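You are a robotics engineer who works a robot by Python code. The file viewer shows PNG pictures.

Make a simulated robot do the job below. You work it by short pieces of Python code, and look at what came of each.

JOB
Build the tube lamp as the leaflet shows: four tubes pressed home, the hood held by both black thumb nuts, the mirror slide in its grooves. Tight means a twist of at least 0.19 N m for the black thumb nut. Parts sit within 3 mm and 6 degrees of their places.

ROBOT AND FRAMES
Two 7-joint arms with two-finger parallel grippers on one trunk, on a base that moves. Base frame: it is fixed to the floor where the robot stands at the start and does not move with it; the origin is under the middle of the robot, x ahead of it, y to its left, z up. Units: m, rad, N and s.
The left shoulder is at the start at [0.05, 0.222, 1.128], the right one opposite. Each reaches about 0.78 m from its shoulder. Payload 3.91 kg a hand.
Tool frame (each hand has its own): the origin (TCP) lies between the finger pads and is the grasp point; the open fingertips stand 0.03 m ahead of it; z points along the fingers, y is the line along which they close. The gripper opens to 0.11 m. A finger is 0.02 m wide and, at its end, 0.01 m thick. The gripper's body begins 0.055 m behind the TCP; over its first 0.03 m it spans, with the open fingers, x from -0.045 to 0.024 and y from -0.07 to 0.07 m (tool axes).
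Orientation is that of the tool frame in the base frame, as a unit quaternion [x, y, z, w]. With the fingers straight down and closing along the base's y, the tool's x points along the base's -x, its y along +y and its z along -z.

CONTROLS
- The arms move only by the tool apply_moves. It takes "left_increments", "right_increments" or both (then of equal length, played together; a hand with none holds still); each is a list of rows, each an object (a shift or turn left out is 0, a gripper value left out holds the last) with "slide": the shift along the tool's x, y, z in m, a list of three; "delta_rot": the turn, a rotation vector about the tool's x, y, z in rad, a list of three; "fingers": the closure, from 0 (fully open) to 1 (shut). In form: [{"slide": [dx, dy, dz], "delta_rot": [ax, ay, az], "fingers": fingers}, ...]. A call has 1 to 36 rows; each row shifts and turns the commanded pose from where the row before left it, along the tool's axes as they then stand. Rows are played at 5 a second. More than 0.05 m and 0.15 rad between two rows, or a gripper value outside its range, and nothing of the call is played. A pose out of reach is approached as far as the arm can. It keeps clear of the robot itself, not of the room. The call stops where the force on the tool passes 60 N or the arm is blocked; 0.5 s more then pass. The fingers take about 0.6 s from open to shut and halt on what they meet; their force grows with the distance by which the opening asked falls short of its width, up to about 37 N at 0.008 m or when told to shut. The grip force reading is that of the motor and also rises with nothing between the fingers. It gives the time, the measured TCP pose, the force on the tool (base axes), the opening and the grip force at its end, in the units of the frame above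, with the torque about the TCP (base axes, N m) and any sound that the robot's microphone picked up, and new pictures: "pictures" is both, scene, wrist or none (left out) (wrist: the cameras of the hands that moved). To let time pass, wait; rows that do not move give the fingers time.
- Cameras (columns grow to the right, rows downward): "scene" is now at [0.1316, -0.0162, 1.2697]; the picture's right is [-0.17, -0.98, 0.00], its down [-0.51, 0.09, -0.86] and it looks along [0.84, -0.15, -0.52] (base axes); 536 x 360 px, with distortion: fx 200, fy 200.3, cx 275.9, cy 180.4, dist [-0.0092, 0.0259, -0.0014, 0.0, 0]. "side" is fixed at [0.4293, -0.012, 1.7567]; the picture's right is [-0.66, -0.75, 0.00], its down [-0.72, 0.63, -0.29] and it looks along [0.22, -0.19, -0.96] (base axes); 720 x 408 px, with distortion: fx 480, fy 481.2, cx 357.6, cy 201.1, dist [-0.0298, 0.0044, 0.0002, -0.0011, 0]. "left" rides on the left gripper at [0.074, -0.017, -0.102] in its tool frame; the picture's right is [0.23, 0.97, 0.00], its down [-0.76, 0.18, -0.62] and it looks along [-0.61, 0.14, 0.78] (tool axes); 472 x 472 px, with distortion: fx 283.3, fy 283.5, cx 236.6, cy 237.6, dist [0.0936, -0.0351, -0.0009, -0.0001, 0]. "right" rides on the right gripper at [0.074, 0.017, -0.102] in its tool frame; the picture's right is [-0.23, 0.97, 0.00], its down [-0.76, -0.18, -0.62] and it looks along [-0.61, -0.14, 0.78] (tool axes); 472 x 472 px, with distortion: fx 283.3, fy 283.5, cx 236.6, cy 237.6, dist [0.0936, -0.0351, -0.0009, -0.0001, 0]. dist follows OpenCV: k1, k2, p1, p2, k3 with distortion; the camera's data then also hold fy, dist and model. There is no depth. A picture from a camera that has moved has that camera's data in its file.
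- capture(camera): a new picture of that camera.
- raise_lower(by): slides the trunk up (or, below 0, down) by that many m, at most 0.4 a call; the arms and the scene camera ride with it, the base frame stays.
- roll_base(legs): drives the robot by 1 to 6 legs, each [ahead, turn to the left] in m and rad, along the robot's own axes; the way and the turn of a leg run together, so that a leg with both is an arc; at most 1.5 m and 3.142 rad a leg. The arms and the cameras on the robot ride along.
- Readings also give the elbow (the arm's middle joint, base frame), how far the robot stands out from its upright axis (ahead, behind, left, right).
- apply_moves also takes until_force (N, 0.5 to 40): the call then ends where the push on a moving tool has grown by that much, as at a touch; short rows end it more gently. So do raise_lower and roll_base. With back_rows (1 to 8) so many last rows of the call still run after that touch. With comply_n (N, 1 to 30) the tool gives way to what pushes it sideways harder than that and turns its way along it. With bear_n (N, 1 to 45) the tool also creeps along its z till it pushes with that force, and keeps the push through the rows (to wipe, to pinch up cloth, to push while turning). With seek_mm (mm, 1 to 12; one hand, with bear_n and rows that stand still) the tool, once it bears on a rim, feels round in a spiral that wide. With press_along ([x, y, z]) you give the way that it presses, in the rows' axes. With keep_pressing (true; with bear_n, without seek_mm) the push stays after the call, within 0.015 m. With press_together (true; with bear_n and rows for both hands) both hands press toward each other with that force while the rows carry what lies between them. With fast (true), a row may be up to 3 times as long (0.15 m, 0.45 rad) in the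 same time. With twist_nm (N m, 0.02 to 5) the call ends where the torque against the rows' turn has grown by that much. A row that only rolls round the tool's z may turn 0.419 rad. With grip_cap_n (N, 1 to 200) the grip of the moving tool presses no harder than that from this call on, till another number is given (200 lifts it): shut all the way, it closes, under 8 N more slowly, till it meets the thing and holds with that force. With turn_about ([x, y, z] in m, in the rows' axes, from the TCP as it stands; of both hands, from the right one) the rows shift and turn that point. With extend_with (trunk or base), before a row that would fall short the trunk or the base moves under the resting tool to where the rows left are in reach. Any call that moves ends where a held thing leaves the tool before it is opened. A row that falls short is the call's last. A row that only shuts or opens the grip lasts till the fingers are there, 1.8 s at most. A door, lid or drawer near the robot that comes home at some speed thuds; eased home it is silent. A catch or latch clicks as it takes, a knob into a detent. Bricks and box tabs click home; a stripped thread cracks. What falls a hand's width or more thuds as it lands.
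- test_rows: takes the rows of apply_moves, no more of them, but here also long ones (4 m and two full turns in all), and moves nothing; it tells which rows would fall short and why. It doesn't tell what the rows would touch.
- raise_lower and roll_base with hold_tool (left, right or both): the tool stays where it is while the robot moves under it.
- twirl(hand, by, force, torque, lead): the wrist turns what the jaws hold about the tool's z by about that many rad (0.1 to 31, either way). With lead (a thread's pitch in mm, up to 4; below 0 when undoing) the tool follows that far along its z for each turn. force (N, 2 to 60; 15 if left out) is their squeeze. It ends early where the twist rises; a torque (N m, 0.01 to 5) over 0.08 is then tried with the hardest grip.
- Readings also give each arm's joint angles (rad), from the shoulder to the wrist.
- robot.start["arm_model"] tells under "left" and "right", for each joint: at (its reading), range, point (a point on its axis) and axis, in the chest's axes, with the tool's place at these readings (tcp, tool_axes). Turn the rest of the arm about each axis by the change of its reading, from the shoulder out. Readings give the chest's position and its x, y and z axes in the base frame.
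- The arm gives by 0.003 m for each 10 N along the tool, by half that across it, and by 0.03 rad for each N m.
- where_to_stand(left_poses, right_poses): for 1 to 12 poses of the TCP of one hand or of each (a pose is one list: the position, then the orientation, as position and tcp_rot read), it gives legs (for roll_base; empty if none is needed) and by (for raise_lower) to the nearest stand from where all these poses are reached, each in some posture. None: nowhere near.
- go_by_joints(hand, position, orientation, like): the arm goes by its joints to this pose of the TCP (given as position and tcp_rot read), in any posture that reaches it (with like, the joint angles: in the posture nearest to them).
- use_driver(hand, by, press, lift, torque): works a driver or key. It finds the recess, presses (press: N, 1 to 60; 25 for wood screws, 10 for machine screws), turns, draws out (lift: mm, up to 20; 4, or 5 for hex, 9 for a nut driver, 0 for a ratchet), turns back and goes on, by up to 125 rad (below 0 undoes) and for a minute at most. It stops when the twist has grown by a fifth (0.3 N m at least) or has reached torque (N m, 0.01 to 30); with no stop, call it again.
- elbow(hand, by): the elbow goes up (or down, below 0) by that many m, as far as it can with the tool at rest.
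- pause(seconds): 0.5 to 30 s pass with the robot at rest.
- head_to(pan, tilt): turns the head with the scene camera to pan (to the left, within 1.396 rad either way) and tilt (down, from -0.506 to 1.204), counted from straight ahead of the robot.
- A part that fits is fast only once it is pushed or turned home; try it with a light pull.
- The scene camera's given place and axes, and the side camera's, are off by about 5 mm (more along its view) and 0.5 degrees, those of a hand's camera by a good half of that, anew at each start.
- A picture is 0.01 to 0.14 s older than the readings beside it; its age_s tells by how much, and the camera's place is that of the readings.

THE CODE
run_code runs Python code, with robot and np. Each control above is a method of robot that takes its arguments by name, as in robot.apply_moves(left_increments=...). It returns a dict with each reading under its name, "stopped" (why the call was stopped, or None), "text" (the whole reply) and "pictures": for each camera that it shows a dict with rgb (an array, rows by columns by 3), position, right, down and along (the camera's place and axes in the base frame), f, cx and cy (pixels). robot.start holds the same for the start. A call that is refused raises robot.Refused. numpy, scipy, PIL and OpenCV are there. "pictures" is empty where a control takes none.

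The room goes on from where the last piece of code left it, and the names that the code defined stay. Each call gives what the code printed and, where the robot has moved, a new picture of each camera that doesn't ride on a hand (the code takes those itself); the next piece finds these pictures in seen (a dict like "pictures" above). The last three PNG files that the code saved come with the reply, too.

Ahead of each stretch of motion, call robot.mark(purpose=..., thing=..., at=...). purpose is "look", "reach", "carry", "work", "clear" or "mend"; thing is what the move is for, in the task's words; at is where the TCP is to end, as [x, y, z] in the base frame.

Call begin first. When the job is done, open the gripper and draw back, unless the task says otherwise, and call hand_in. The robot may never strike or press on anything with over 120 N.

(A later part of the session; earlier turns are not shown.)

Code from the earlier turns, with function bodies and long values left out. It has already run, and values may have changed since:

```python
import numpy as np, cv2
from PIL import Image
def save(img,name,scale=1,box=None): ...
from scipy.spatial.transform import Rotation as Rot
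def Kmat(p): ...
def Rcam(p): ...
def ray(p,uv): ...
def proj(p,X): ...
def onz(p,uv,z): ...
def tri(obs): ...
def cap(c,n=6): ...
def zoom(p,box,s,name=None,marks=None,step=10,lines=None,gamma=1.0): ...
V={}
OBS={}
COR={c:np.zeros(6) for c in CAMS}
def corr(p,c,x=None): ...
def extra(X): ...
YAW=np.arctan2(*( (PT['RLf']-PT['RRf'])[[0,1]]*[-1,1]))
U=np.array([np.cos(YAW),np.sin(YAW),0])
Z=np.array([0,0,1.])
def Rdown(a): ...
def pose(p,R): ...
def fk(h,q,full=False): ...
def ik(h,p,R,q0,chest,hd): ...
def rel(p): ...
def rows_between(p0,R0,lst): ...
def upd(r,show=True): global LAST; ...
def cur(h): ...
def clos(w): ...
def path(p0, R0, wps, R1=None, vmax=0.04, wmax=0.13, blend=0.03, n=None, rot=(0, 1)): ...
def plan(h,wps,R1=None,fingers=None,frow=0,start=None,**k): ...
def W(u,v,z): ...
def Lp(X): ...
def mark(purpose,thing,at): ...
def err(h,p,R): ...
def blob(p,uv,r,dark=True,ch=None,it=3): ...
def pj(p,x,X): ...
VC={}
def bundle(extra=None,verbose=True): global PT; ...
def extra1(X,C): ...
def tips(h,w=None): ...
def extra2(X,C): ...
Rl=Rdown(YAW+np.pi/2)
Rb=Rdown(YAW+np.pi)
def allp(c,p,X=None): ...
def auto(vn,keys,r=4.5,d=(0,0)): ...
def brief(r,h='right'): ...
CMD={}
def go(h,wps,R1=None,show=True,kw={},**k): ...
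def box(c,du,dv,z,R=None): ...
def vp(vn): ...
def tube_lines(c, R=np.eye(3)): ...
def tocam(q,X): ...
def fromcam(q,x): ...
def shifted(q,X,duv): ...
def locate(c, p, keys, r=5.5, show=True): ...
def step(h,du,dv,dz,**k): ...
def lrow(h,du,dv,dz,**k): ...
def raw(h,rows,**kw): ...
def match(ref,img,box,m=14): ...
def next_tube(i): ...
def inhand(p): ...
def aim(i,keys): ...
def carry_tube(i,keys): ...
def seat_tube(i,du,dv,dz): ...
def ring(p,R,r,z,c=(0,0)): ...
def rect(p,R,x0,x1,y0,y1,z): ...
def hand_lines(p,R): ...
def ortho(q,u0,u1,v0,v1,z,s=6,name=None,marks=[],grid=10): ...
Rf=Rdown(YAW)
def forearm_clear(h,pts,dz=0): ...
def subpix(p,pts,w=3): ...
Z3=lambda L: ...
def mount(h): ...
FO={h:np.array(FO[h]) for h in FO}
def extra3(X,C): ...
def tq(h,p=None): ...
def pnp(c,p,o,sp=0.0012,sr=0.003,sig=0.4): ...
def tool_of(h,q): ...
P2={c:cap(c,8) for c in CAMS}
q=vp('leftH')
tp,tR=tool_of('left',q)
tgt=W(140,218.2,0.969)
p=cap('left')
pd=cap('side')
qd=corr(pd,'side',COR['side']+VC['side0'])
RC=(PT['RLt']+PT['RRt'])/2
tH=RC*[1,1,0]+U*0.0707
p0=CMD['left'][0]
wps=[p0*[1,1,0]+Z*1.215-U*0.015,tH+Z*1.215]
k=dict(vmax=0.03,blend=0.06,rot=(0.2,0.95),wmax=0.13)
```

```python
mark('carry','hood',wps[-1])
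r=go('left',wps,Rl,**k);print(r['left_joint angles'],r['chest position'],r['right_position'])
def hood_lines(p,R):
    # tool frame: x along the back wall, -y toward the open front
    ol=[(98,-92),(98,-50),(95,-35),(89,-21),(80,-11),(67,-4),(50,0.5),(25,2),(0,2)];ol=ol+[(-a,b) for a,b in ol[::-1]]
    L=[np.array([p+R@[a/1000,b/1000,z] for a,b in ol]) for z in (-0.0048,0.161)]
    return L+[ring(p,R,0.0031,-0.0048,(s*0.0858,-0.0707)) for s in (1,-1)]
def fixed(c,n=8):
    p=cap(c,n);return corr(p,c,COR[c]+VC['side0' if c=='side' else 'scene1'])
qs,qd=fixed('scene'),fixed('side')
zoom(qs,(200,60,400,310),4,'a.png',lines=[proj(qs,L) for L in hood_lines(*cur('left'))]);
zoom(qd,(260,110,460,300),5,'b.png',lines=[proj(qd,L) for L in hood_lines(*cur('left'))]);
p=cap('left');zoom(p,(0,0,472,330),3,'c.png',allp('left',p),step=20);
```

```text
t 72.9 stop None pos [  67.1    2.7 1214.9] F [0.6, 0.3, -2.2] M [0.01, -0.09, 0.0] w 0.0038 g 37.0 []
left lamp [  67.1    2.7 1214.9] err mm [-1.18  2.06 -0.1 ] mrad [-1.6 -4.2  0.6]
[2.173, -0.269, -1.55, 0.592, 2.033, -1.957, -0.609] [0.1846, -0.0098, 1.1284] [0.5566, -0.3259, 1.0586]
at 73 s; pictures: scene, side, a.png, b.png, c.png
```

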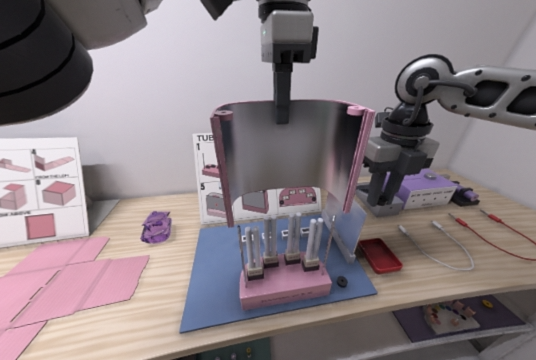

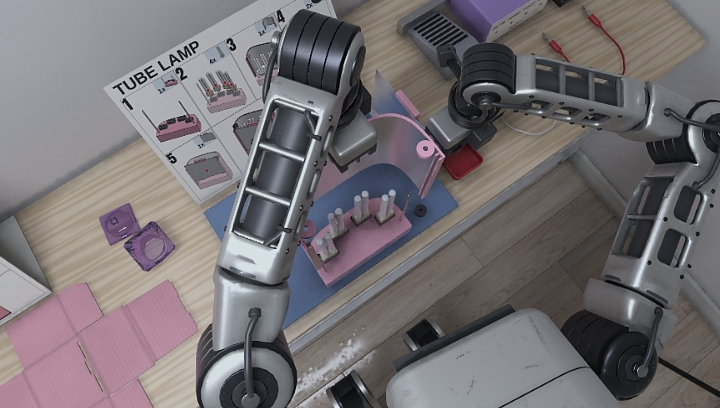

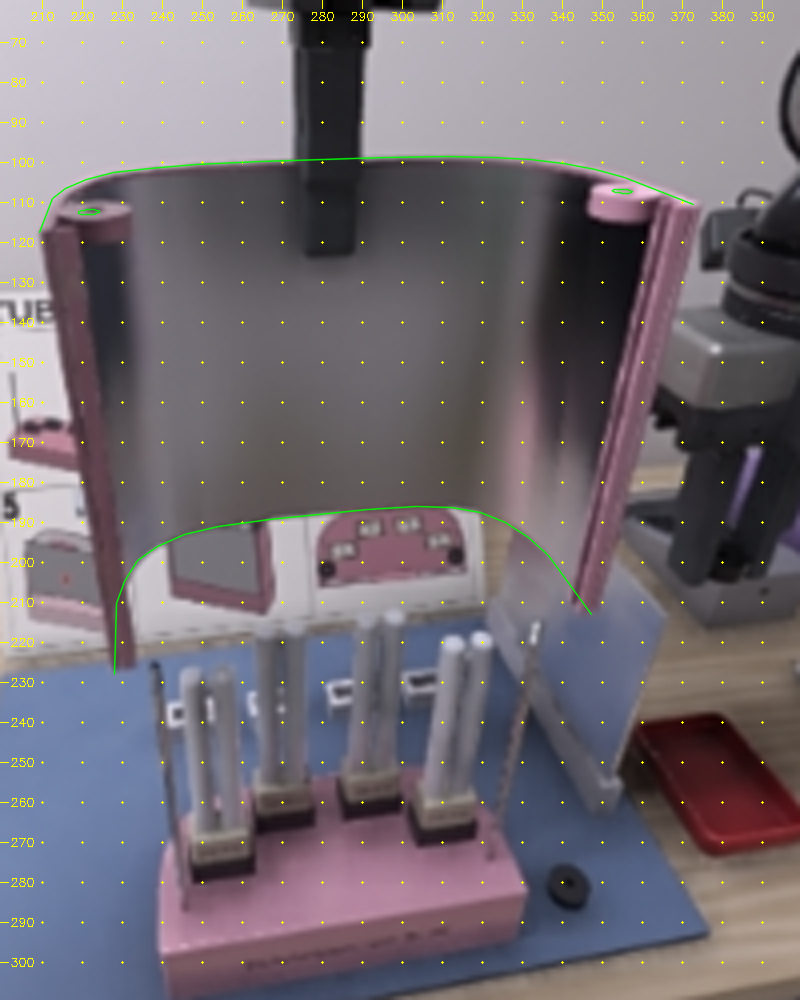

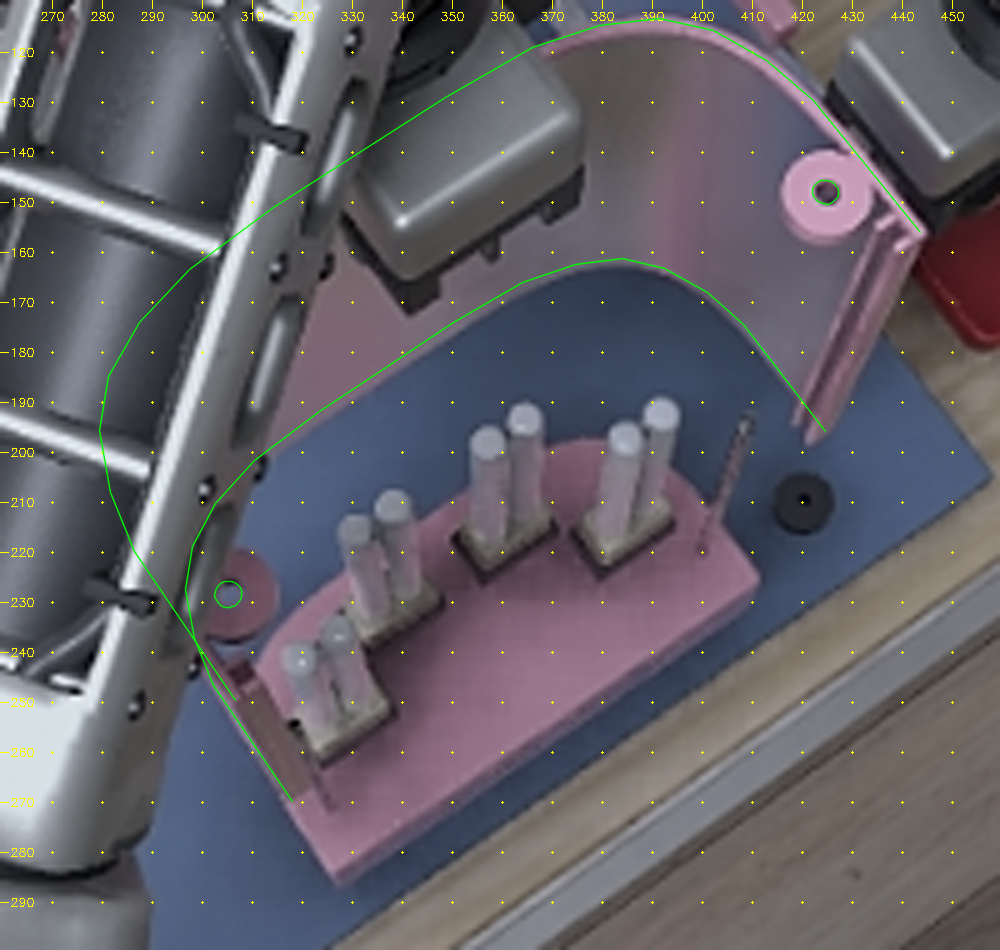

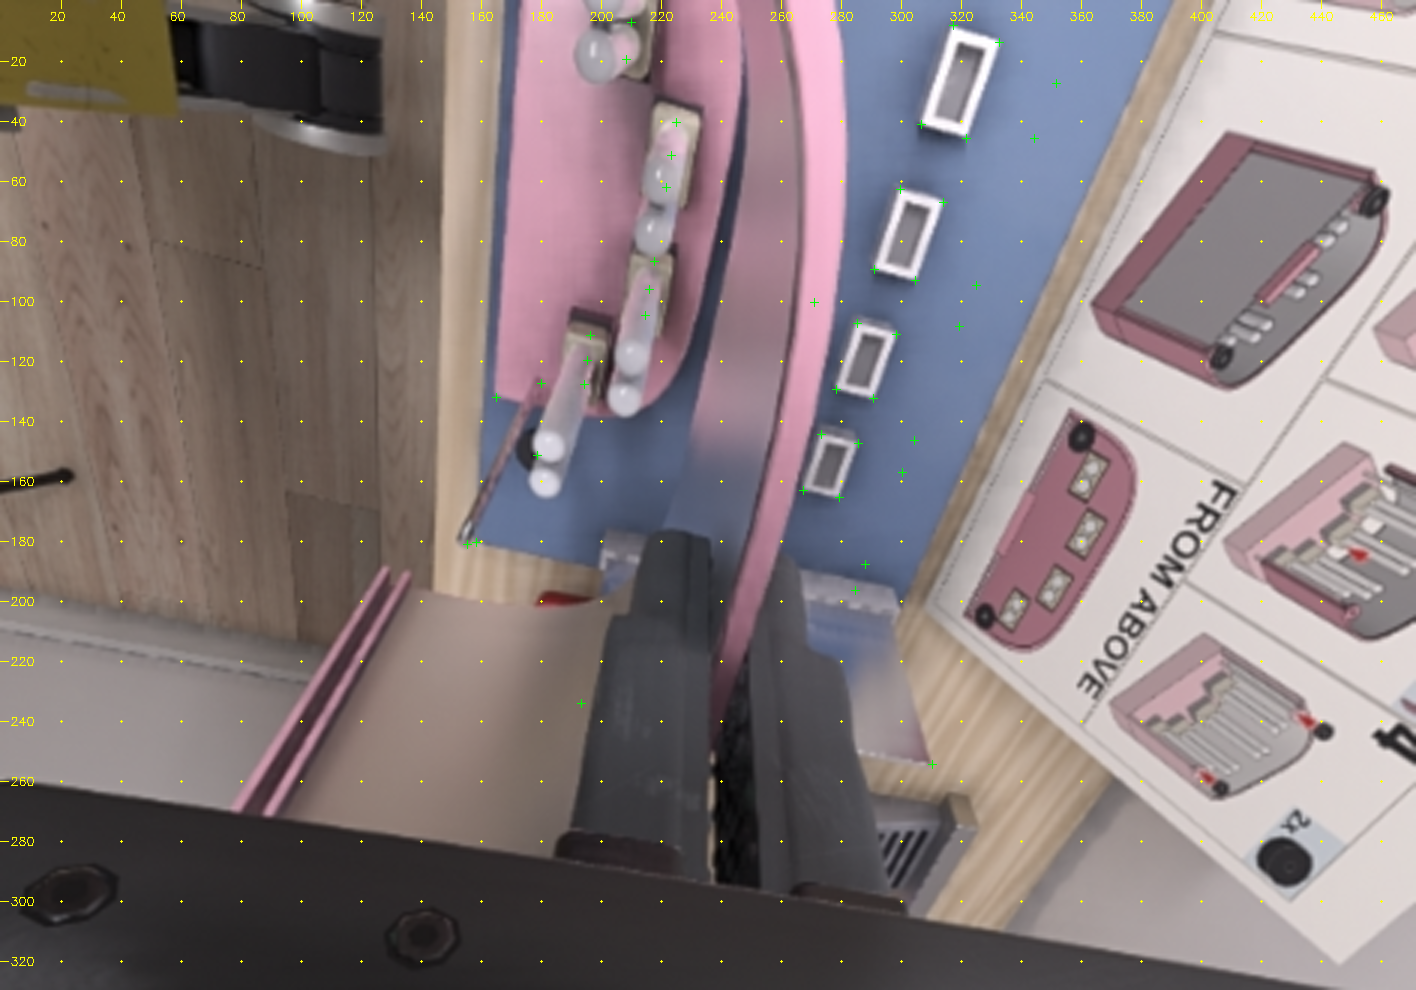

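```python
CMD['left']=(W(67.4,2.2,1.215),Rot.from_rotvec([-0.001,-0.003,0]).as_matrix()@Rl)
mark('carry','hood',tH+Z*1.044)
r=go('left',[tH+Z*1.044],Rl,vmax=0.022)
def lug_views():
    global qs,qd,qr
    qs,qd=fixed('scene'),fixed('side');p=cap('right',8)
    o=dict(NA=blob(p,OBS['rightH']['NA'],5));d,sc=match(P2['right']['rgb'],p['rgb'],(175,40,300,150));print('right cam shift',d,sc)
    qr=vp('rightH');qr['rgb']=p['rgb'];qr['cx']+=d[0];qr['cy']+=d[1]
    z=cur('left')[0][2]+0.0048;rows=[]
    for k,v0 in (('RLt',87),('RRt',-85)):
        rows.append(np.hstack([ortho(q,-27,23,v0-22,v0+22,z,10,marks=[Lp(PT[k])],grid=5) for q in (qd,qs,qr)]))
    Image.fromarray(np.vstack(rows)).save('a.png')
lug_views()
zoom(qr,(0,200,140,320),8,'b.png');
p=cap('left');zoom(p,(0,0,472,330),3,'c.png',allp('left',p),step=20);
```

```text
t 75.3 stop None pos [  67.6   -0.5 1045.2] F [-0.1, -0.6, -2.6] M [0.01, -0.1, -0.03] w 0.0038 g 36.3 []
left lamp [  67.6   -0.5 1045.2] err mm [-0.98 -1.24  1.2 ] mrad [1.5 1.3 2.1]
right cam shift [-0.16666667  0.16666667] 0.9
at 75 s; pictures: scene, side, a.png, b.png, c.png
```

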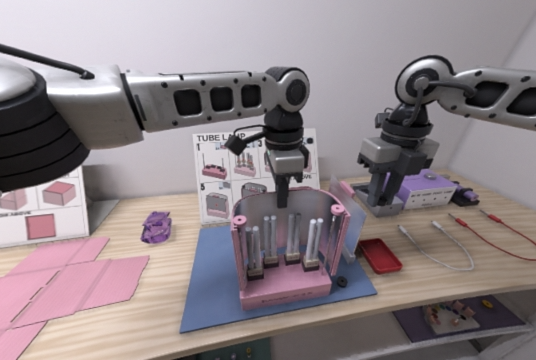

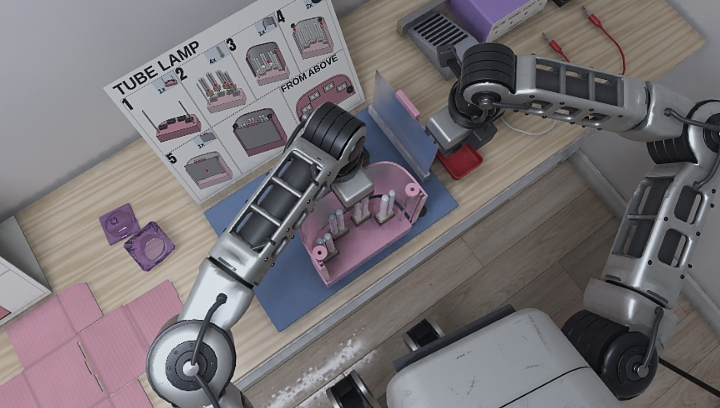

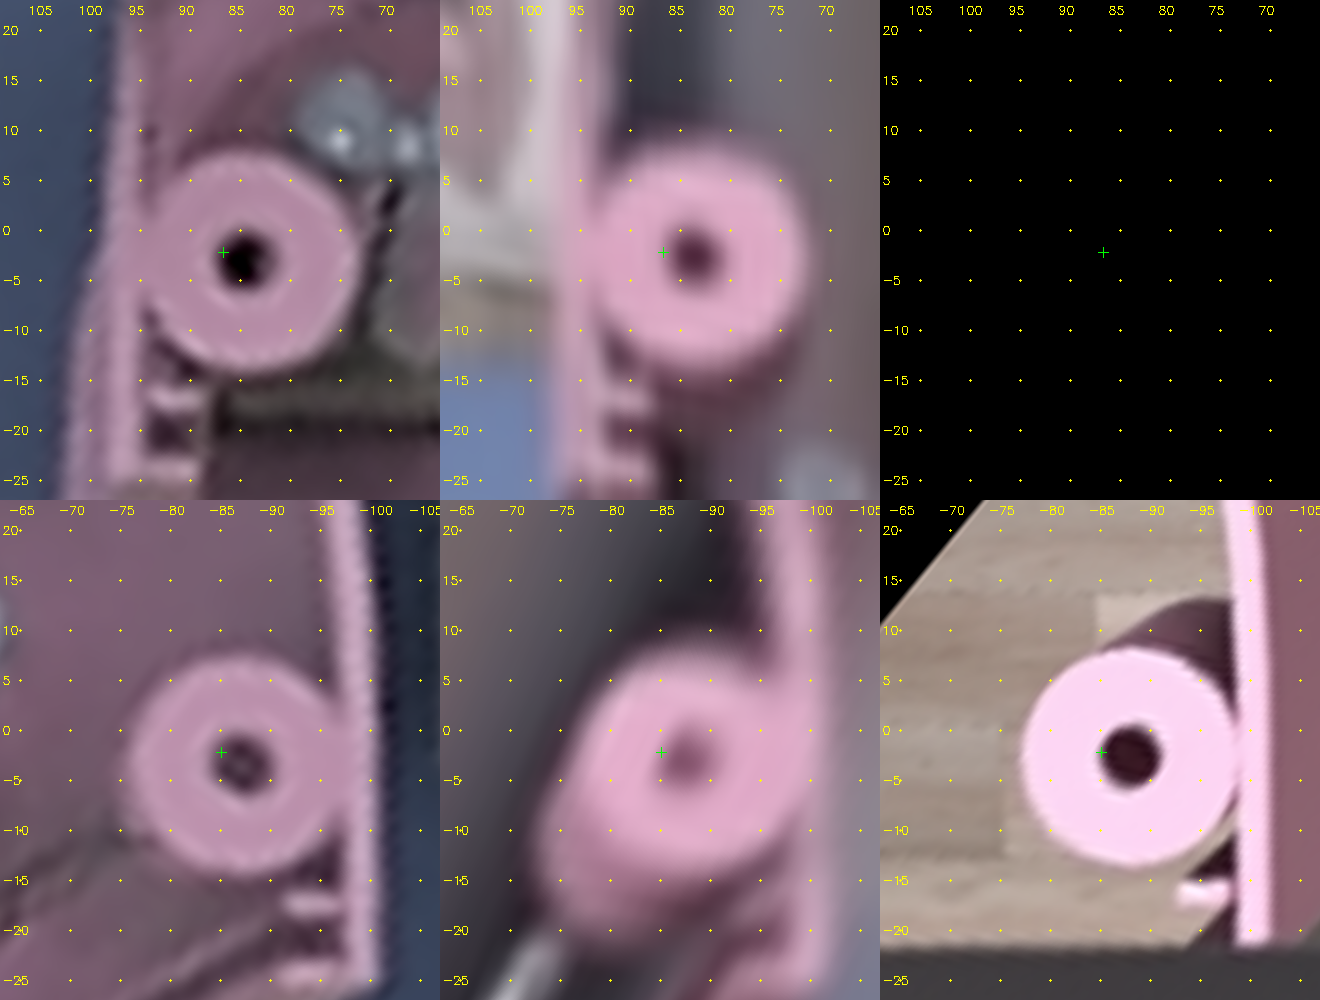

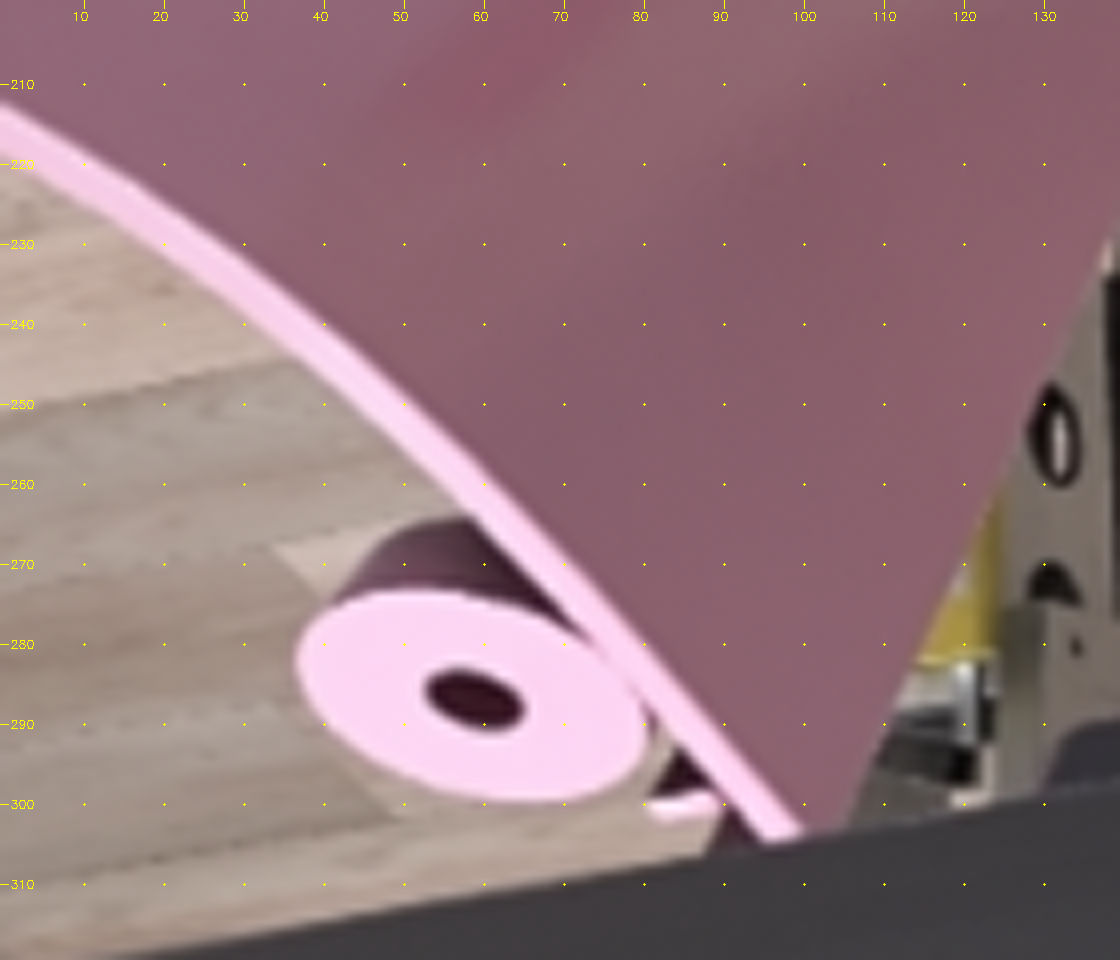

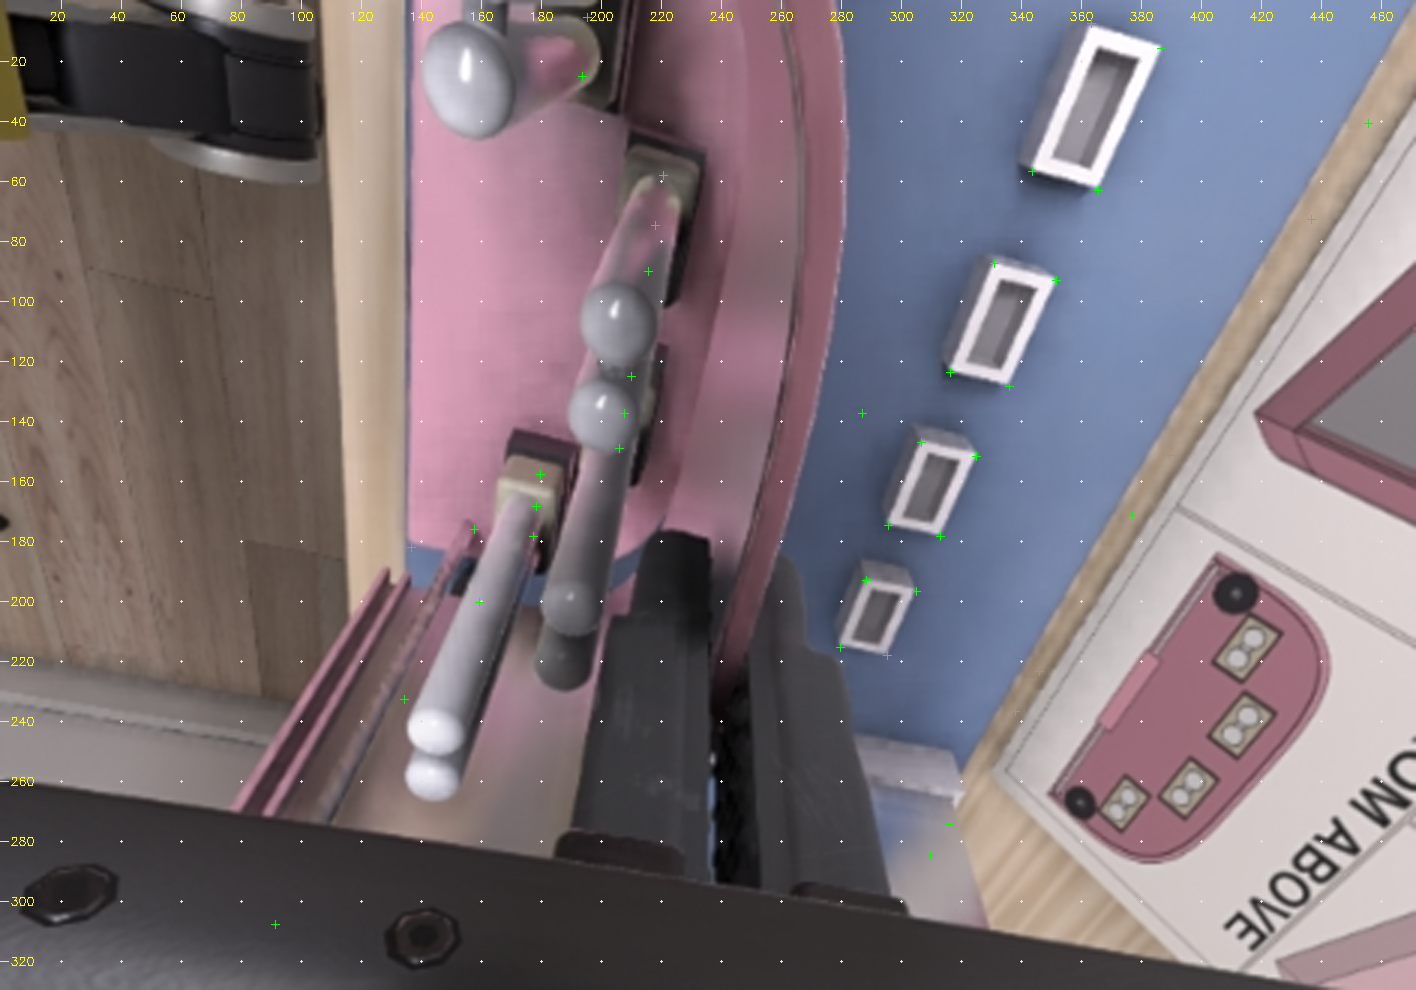

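```python
r=step('left',0.7,2.2,-4,n=2)
lug_views()
```

```text
t 76.0 stop None pos [  69.6    1.6 1039.4] F [-0.1, -0.2, -2.4] M [0.02, -0.06, 0.01] w 0.0038 g 36.7 []
left lamp [  69.6    1.6 1039.4] err mm [ 0.29 -1.46 -0.6 ] mrad [1.5 1.3 2.1]
right cam shift [0.         0.16666667] 0.92
at 76 s; pictures: scene, side, a.png
```

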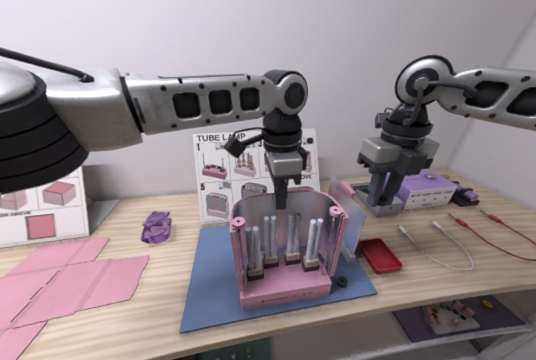

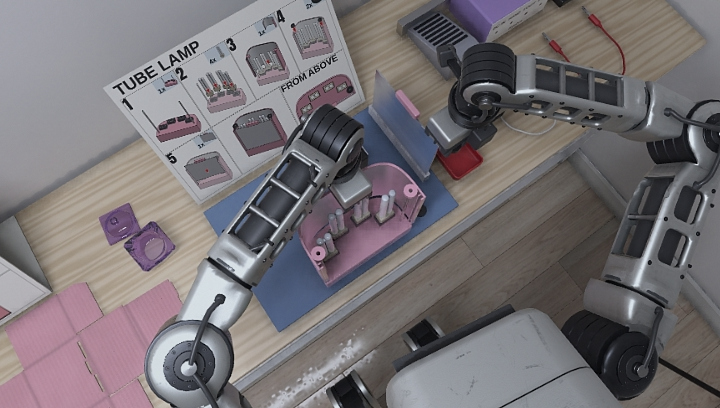

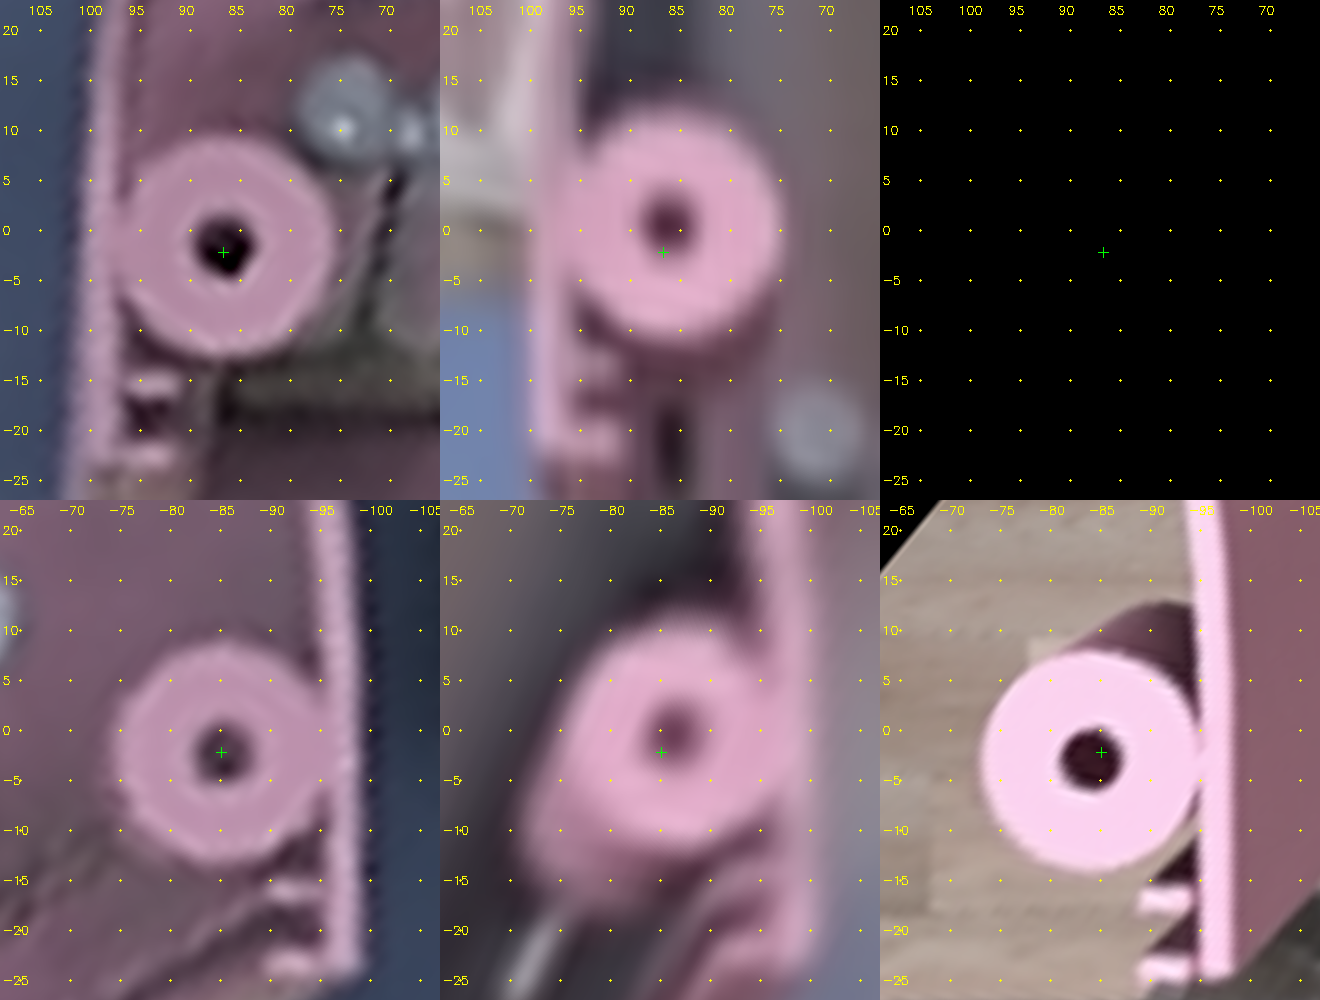

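```python
mark('carry','hood',tH+Z*1.0185)
r=raw('left',[lrow('left',0,0,-2)]*4+[lrow('left',0,0,-3)]*4+[lrow('left',0,0,-2)]*4,until_force=5)
lug_views()
zoom(qs,(220,170,370,320),7,'b.png');
```

```text
t 79.0 stop stopped in row 12 (left hand): the force on the tool changed by as much as was asked; the commanded pose now lies on the row's line, as far along as the tool got pos [  68.     1.6 1018.3] F [-1.1, 0.1, -3.1] M [-0.04, -0.04, -0.09] w 0.0038 g 37.1 ["stopped in row 12 (left hand): the force on the tool changed by as much as was asked; the commanded pose now lies on the row's line, as far along as the tool got"]
right cam shift [-0.16666667  0.        ] 0.93
at 79 s; pictures: scene, side, a.png, b.png
```

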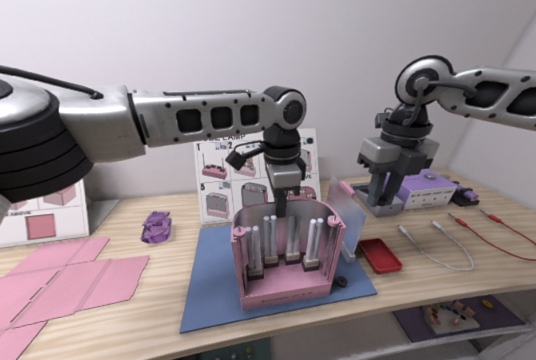

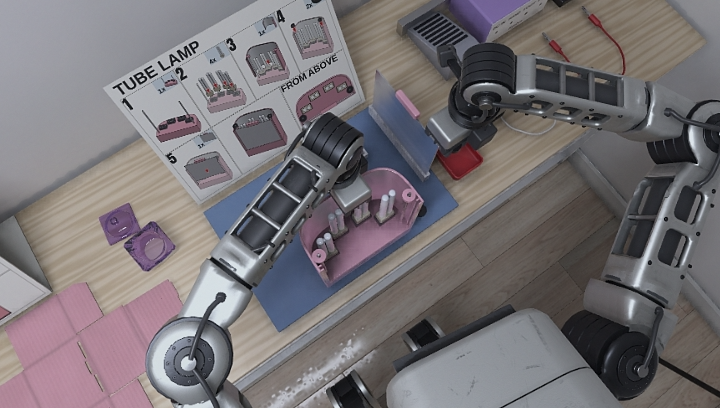

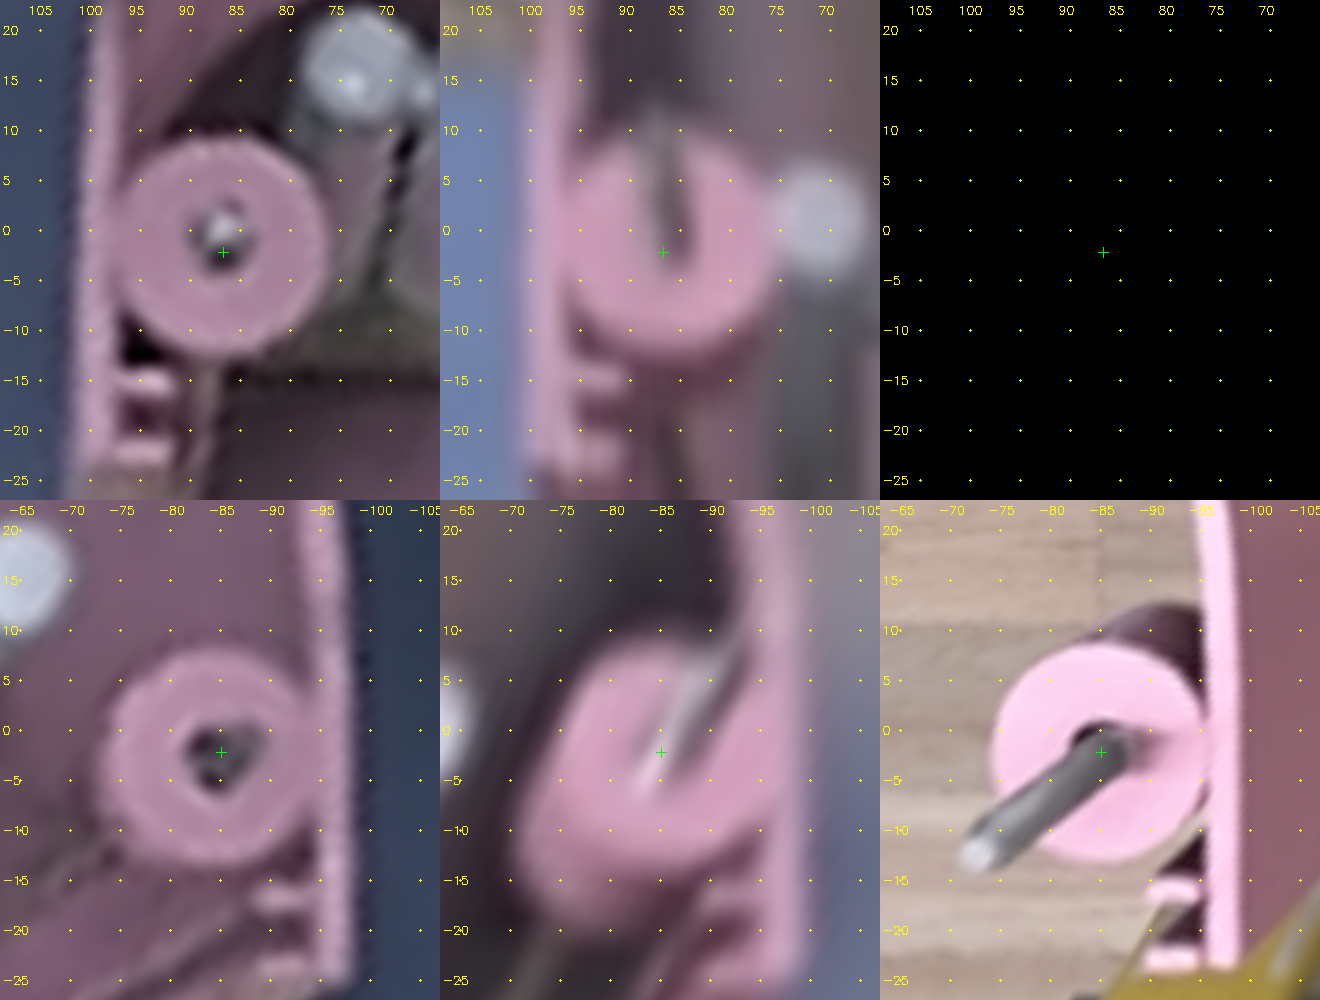

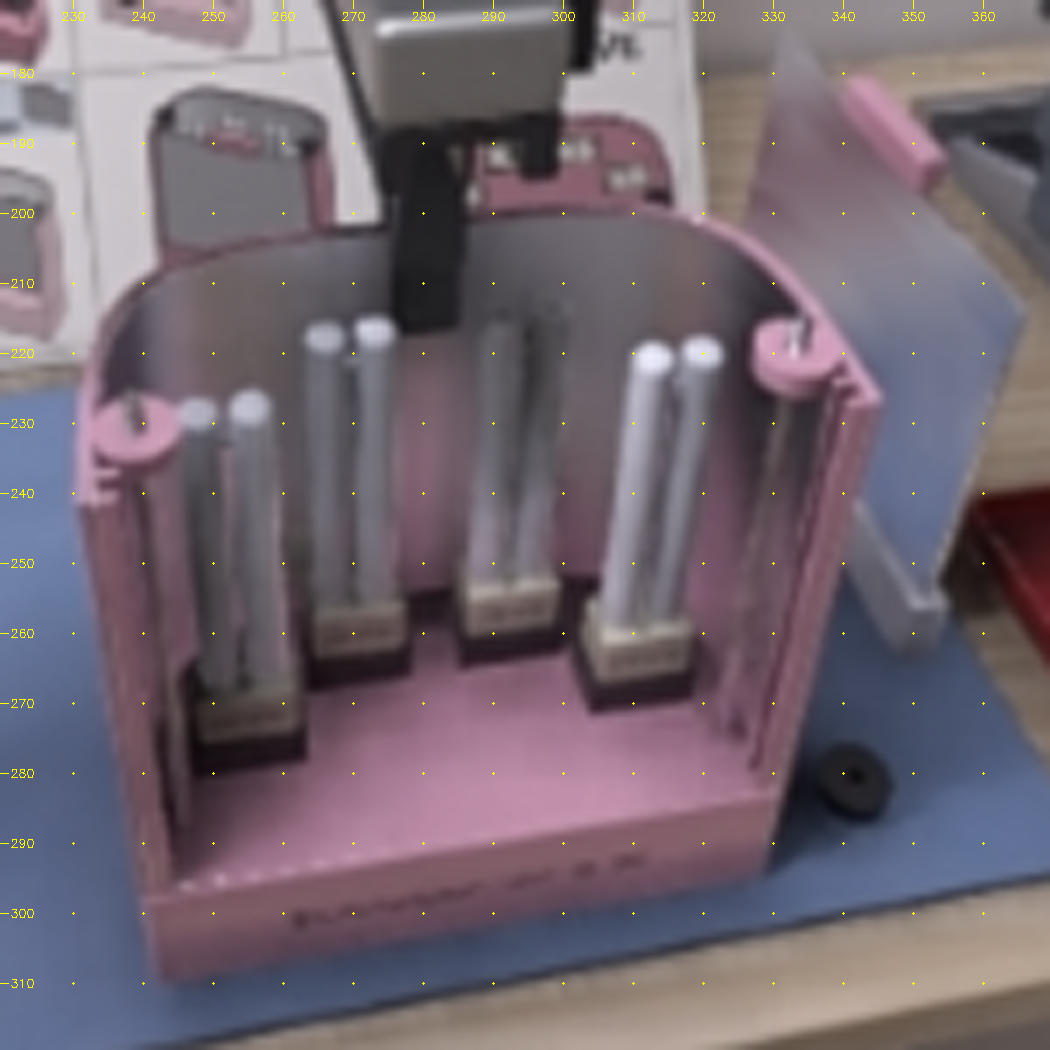

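```python
tL=W(70,265,1.185)
mark('clear','hood',tL)
r=raw('left',[dict(fingers=clos(0.016))])
p0=CMD['left'][0]
r=go('left',[p0*[1,1,0]+Z*1.11,tL],Rl,vmax=0.04,blend=0.045)
p=cap('left');V['leftP']=('left',p);zoom(p,(0,0,472,330),3,'c.png',allp('left',p,[PT[k] for k in ['RLt','RRt','FL','FR','H0','H1','H4','H5']]),step=20);
qs,qd=fixed('scene'),fixed('side');p=cap('right',8);d,sc=match(P2['right']['rgb'],p['rgb'],(175,40,300,150));print(d,sc)
qr=vp('rightH');qr['rgb']=p['rgb'];qr['cx']+=d[0];qr['cy']+=d[1]
ortho(qd,-40,90,-115,115,1.0232,6,'a.png',marks=[Lp(PT[k]) for k in ['RLt','RRt','FL','FR']]);
zoom(qr,(0,60,240,320),5,'b.png');
```

```text
t 79.5 stop None pos [  69.6    1.5 1018.6] F [0.0, -0.2, 0.7] M [-0.02, 0.04, -0.03] w 0.0158 g 0.0 []
t 82.1 stop None pos [  68.8  267.  1184. ] F [-0.1, -0.3, -1.3] M [0.02, 0.0, -0.02] w 0.0158 g 0.0 []
left lamp [  68.8  267.  1184. ] err mm [-0.95  2.07 -1.  ] mrad [ 0.   0.  -2.3]
[-0.16666667  0.16666667] 0.93
at 82 s; pictures: scene, side, c.png, a.png, b.png
```

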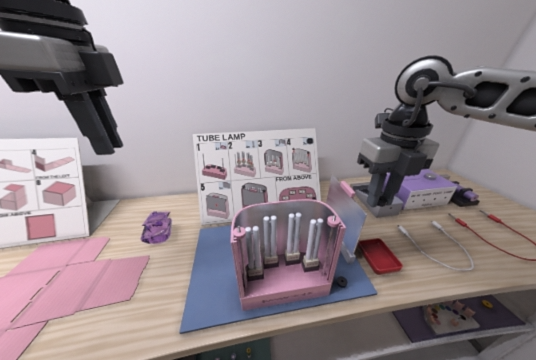

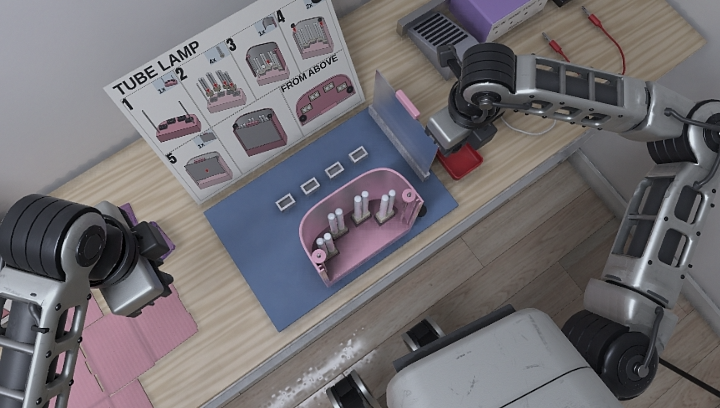

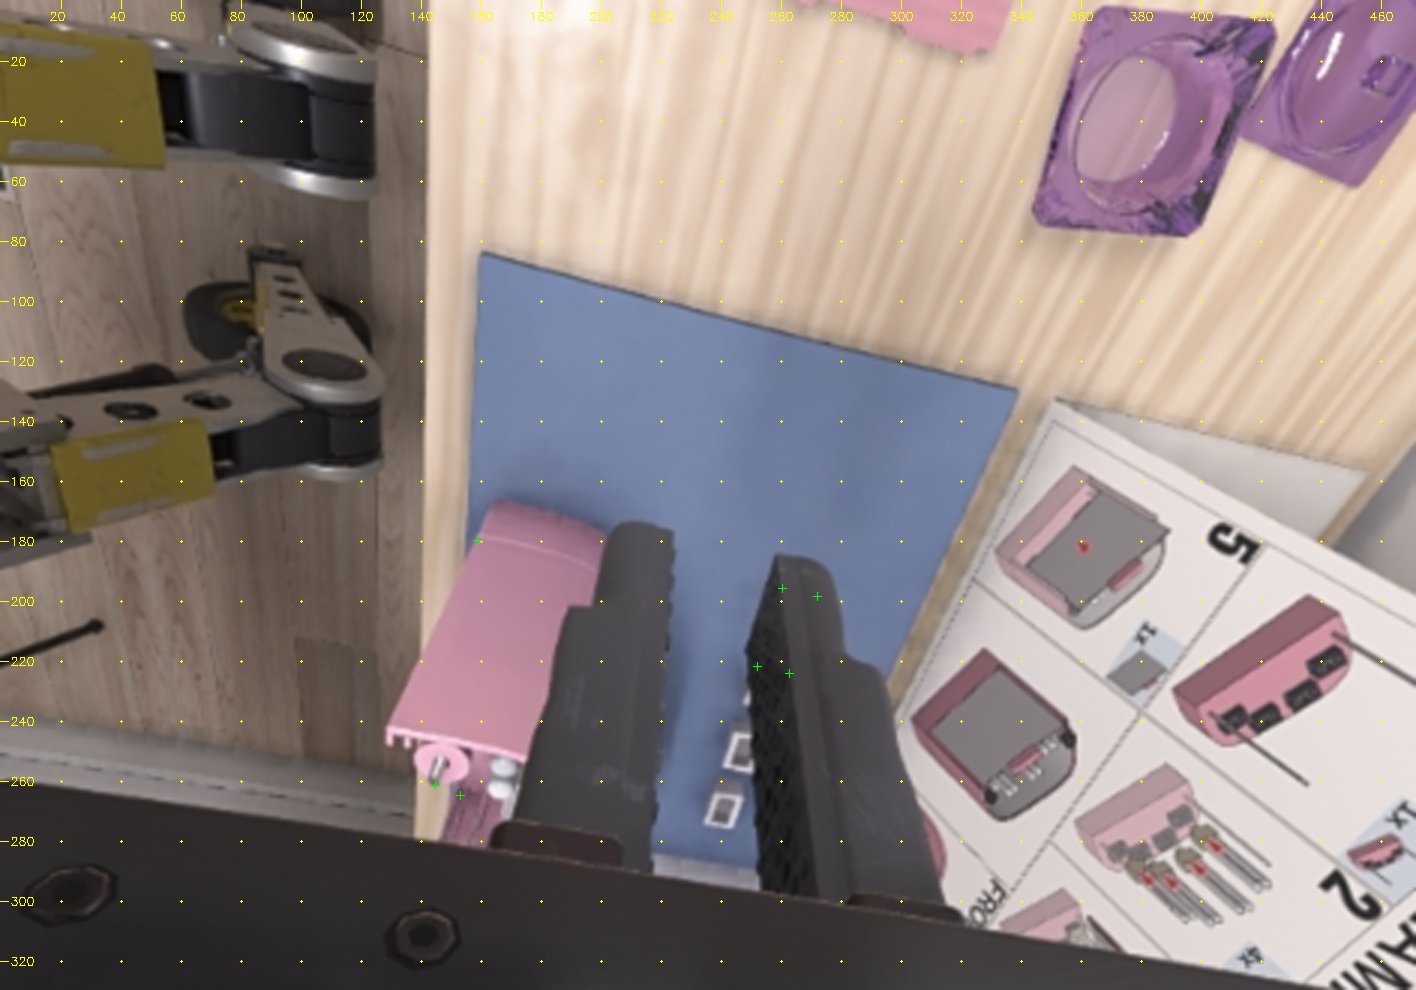

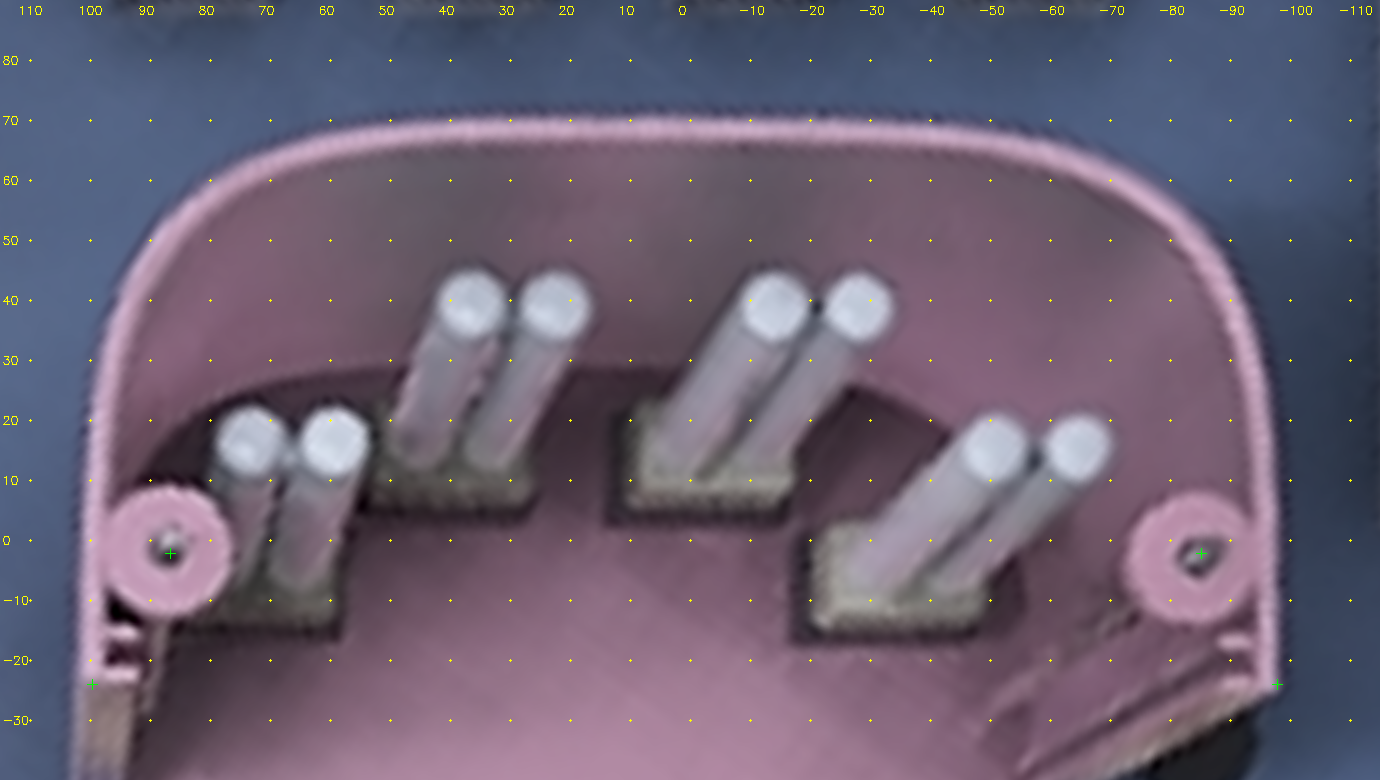

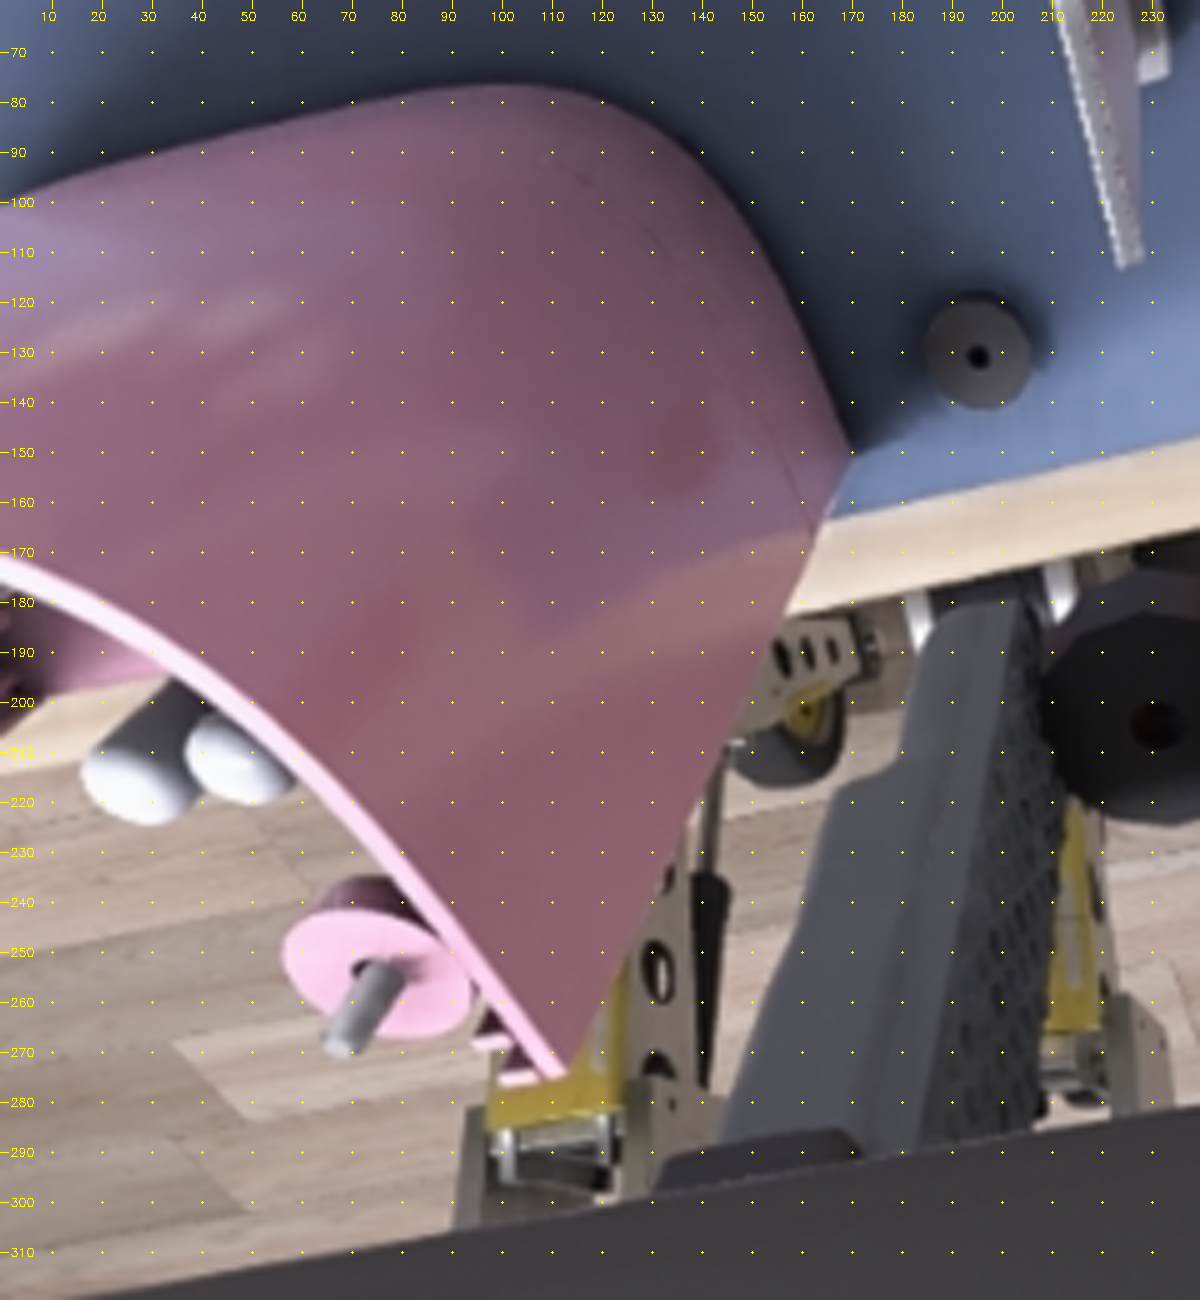

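```python
tgt=PT['RLt']*[1,1,0]+Z*1.098
CMD['right']=(W(21.5,-190.3,1.059),Rot.from_rotvec([0.001,-0.004,0]).as_matrix()@Rf)
Rn=Rdown(YAW+np.radians(179.9))
wps=[W(15,-110,1.125),W(2,50,1.125),tgt];k=dict(vmax=0.04,wmax=0.29,blend=0.06)
rows=plan('right',wps,Rn,start=CMD['right'],**k);print(len(rows),np.sum([r['delta_rot'] for r in rows],0))
assert np.sum([r['delta_rot'] for r in rows],0)[2]<-3
print(robot.test_rows(right_increments=rows)['text'])
mark('carry','black thumb nut',tgt)
r=go('right',wps,Rn,kw=dict(fast=True),**k);print(r['right_joint angles'])
p=cap('right');V['rightN1']=('right',p)
zoom(p,(0,0,472,330),3,'a.png',allp('right',p,[PT[k] for k in ['RLt','RRt','FL','FR','H0','H1','H4','H5','ML']]),step=20);
zoom(p,(170,120,290,240),9,'b.png',gamma=0.7);
```

```text
13 [ 0.00607798 -0.0022265  -3.13984066]
every row is in reach
t 85.2 stop None pos [  -1.2   84.1 1097.5] F [0.3, 0.2, 0.3] M [-0.02, -0.01, 0.02] w 0.0226 g 22.1 []
right lamp [  -1.2   84.1 1097.5] err mm [ 0.69 -2.68 -0.5 ] mrad [ 4.  -0.2 -1. ]
[1.906, 0.251, -1.433, 1.641, -1.222, 1.756, -1.696]
at 85 s; pictures: scene, side, a.png, b.png
```

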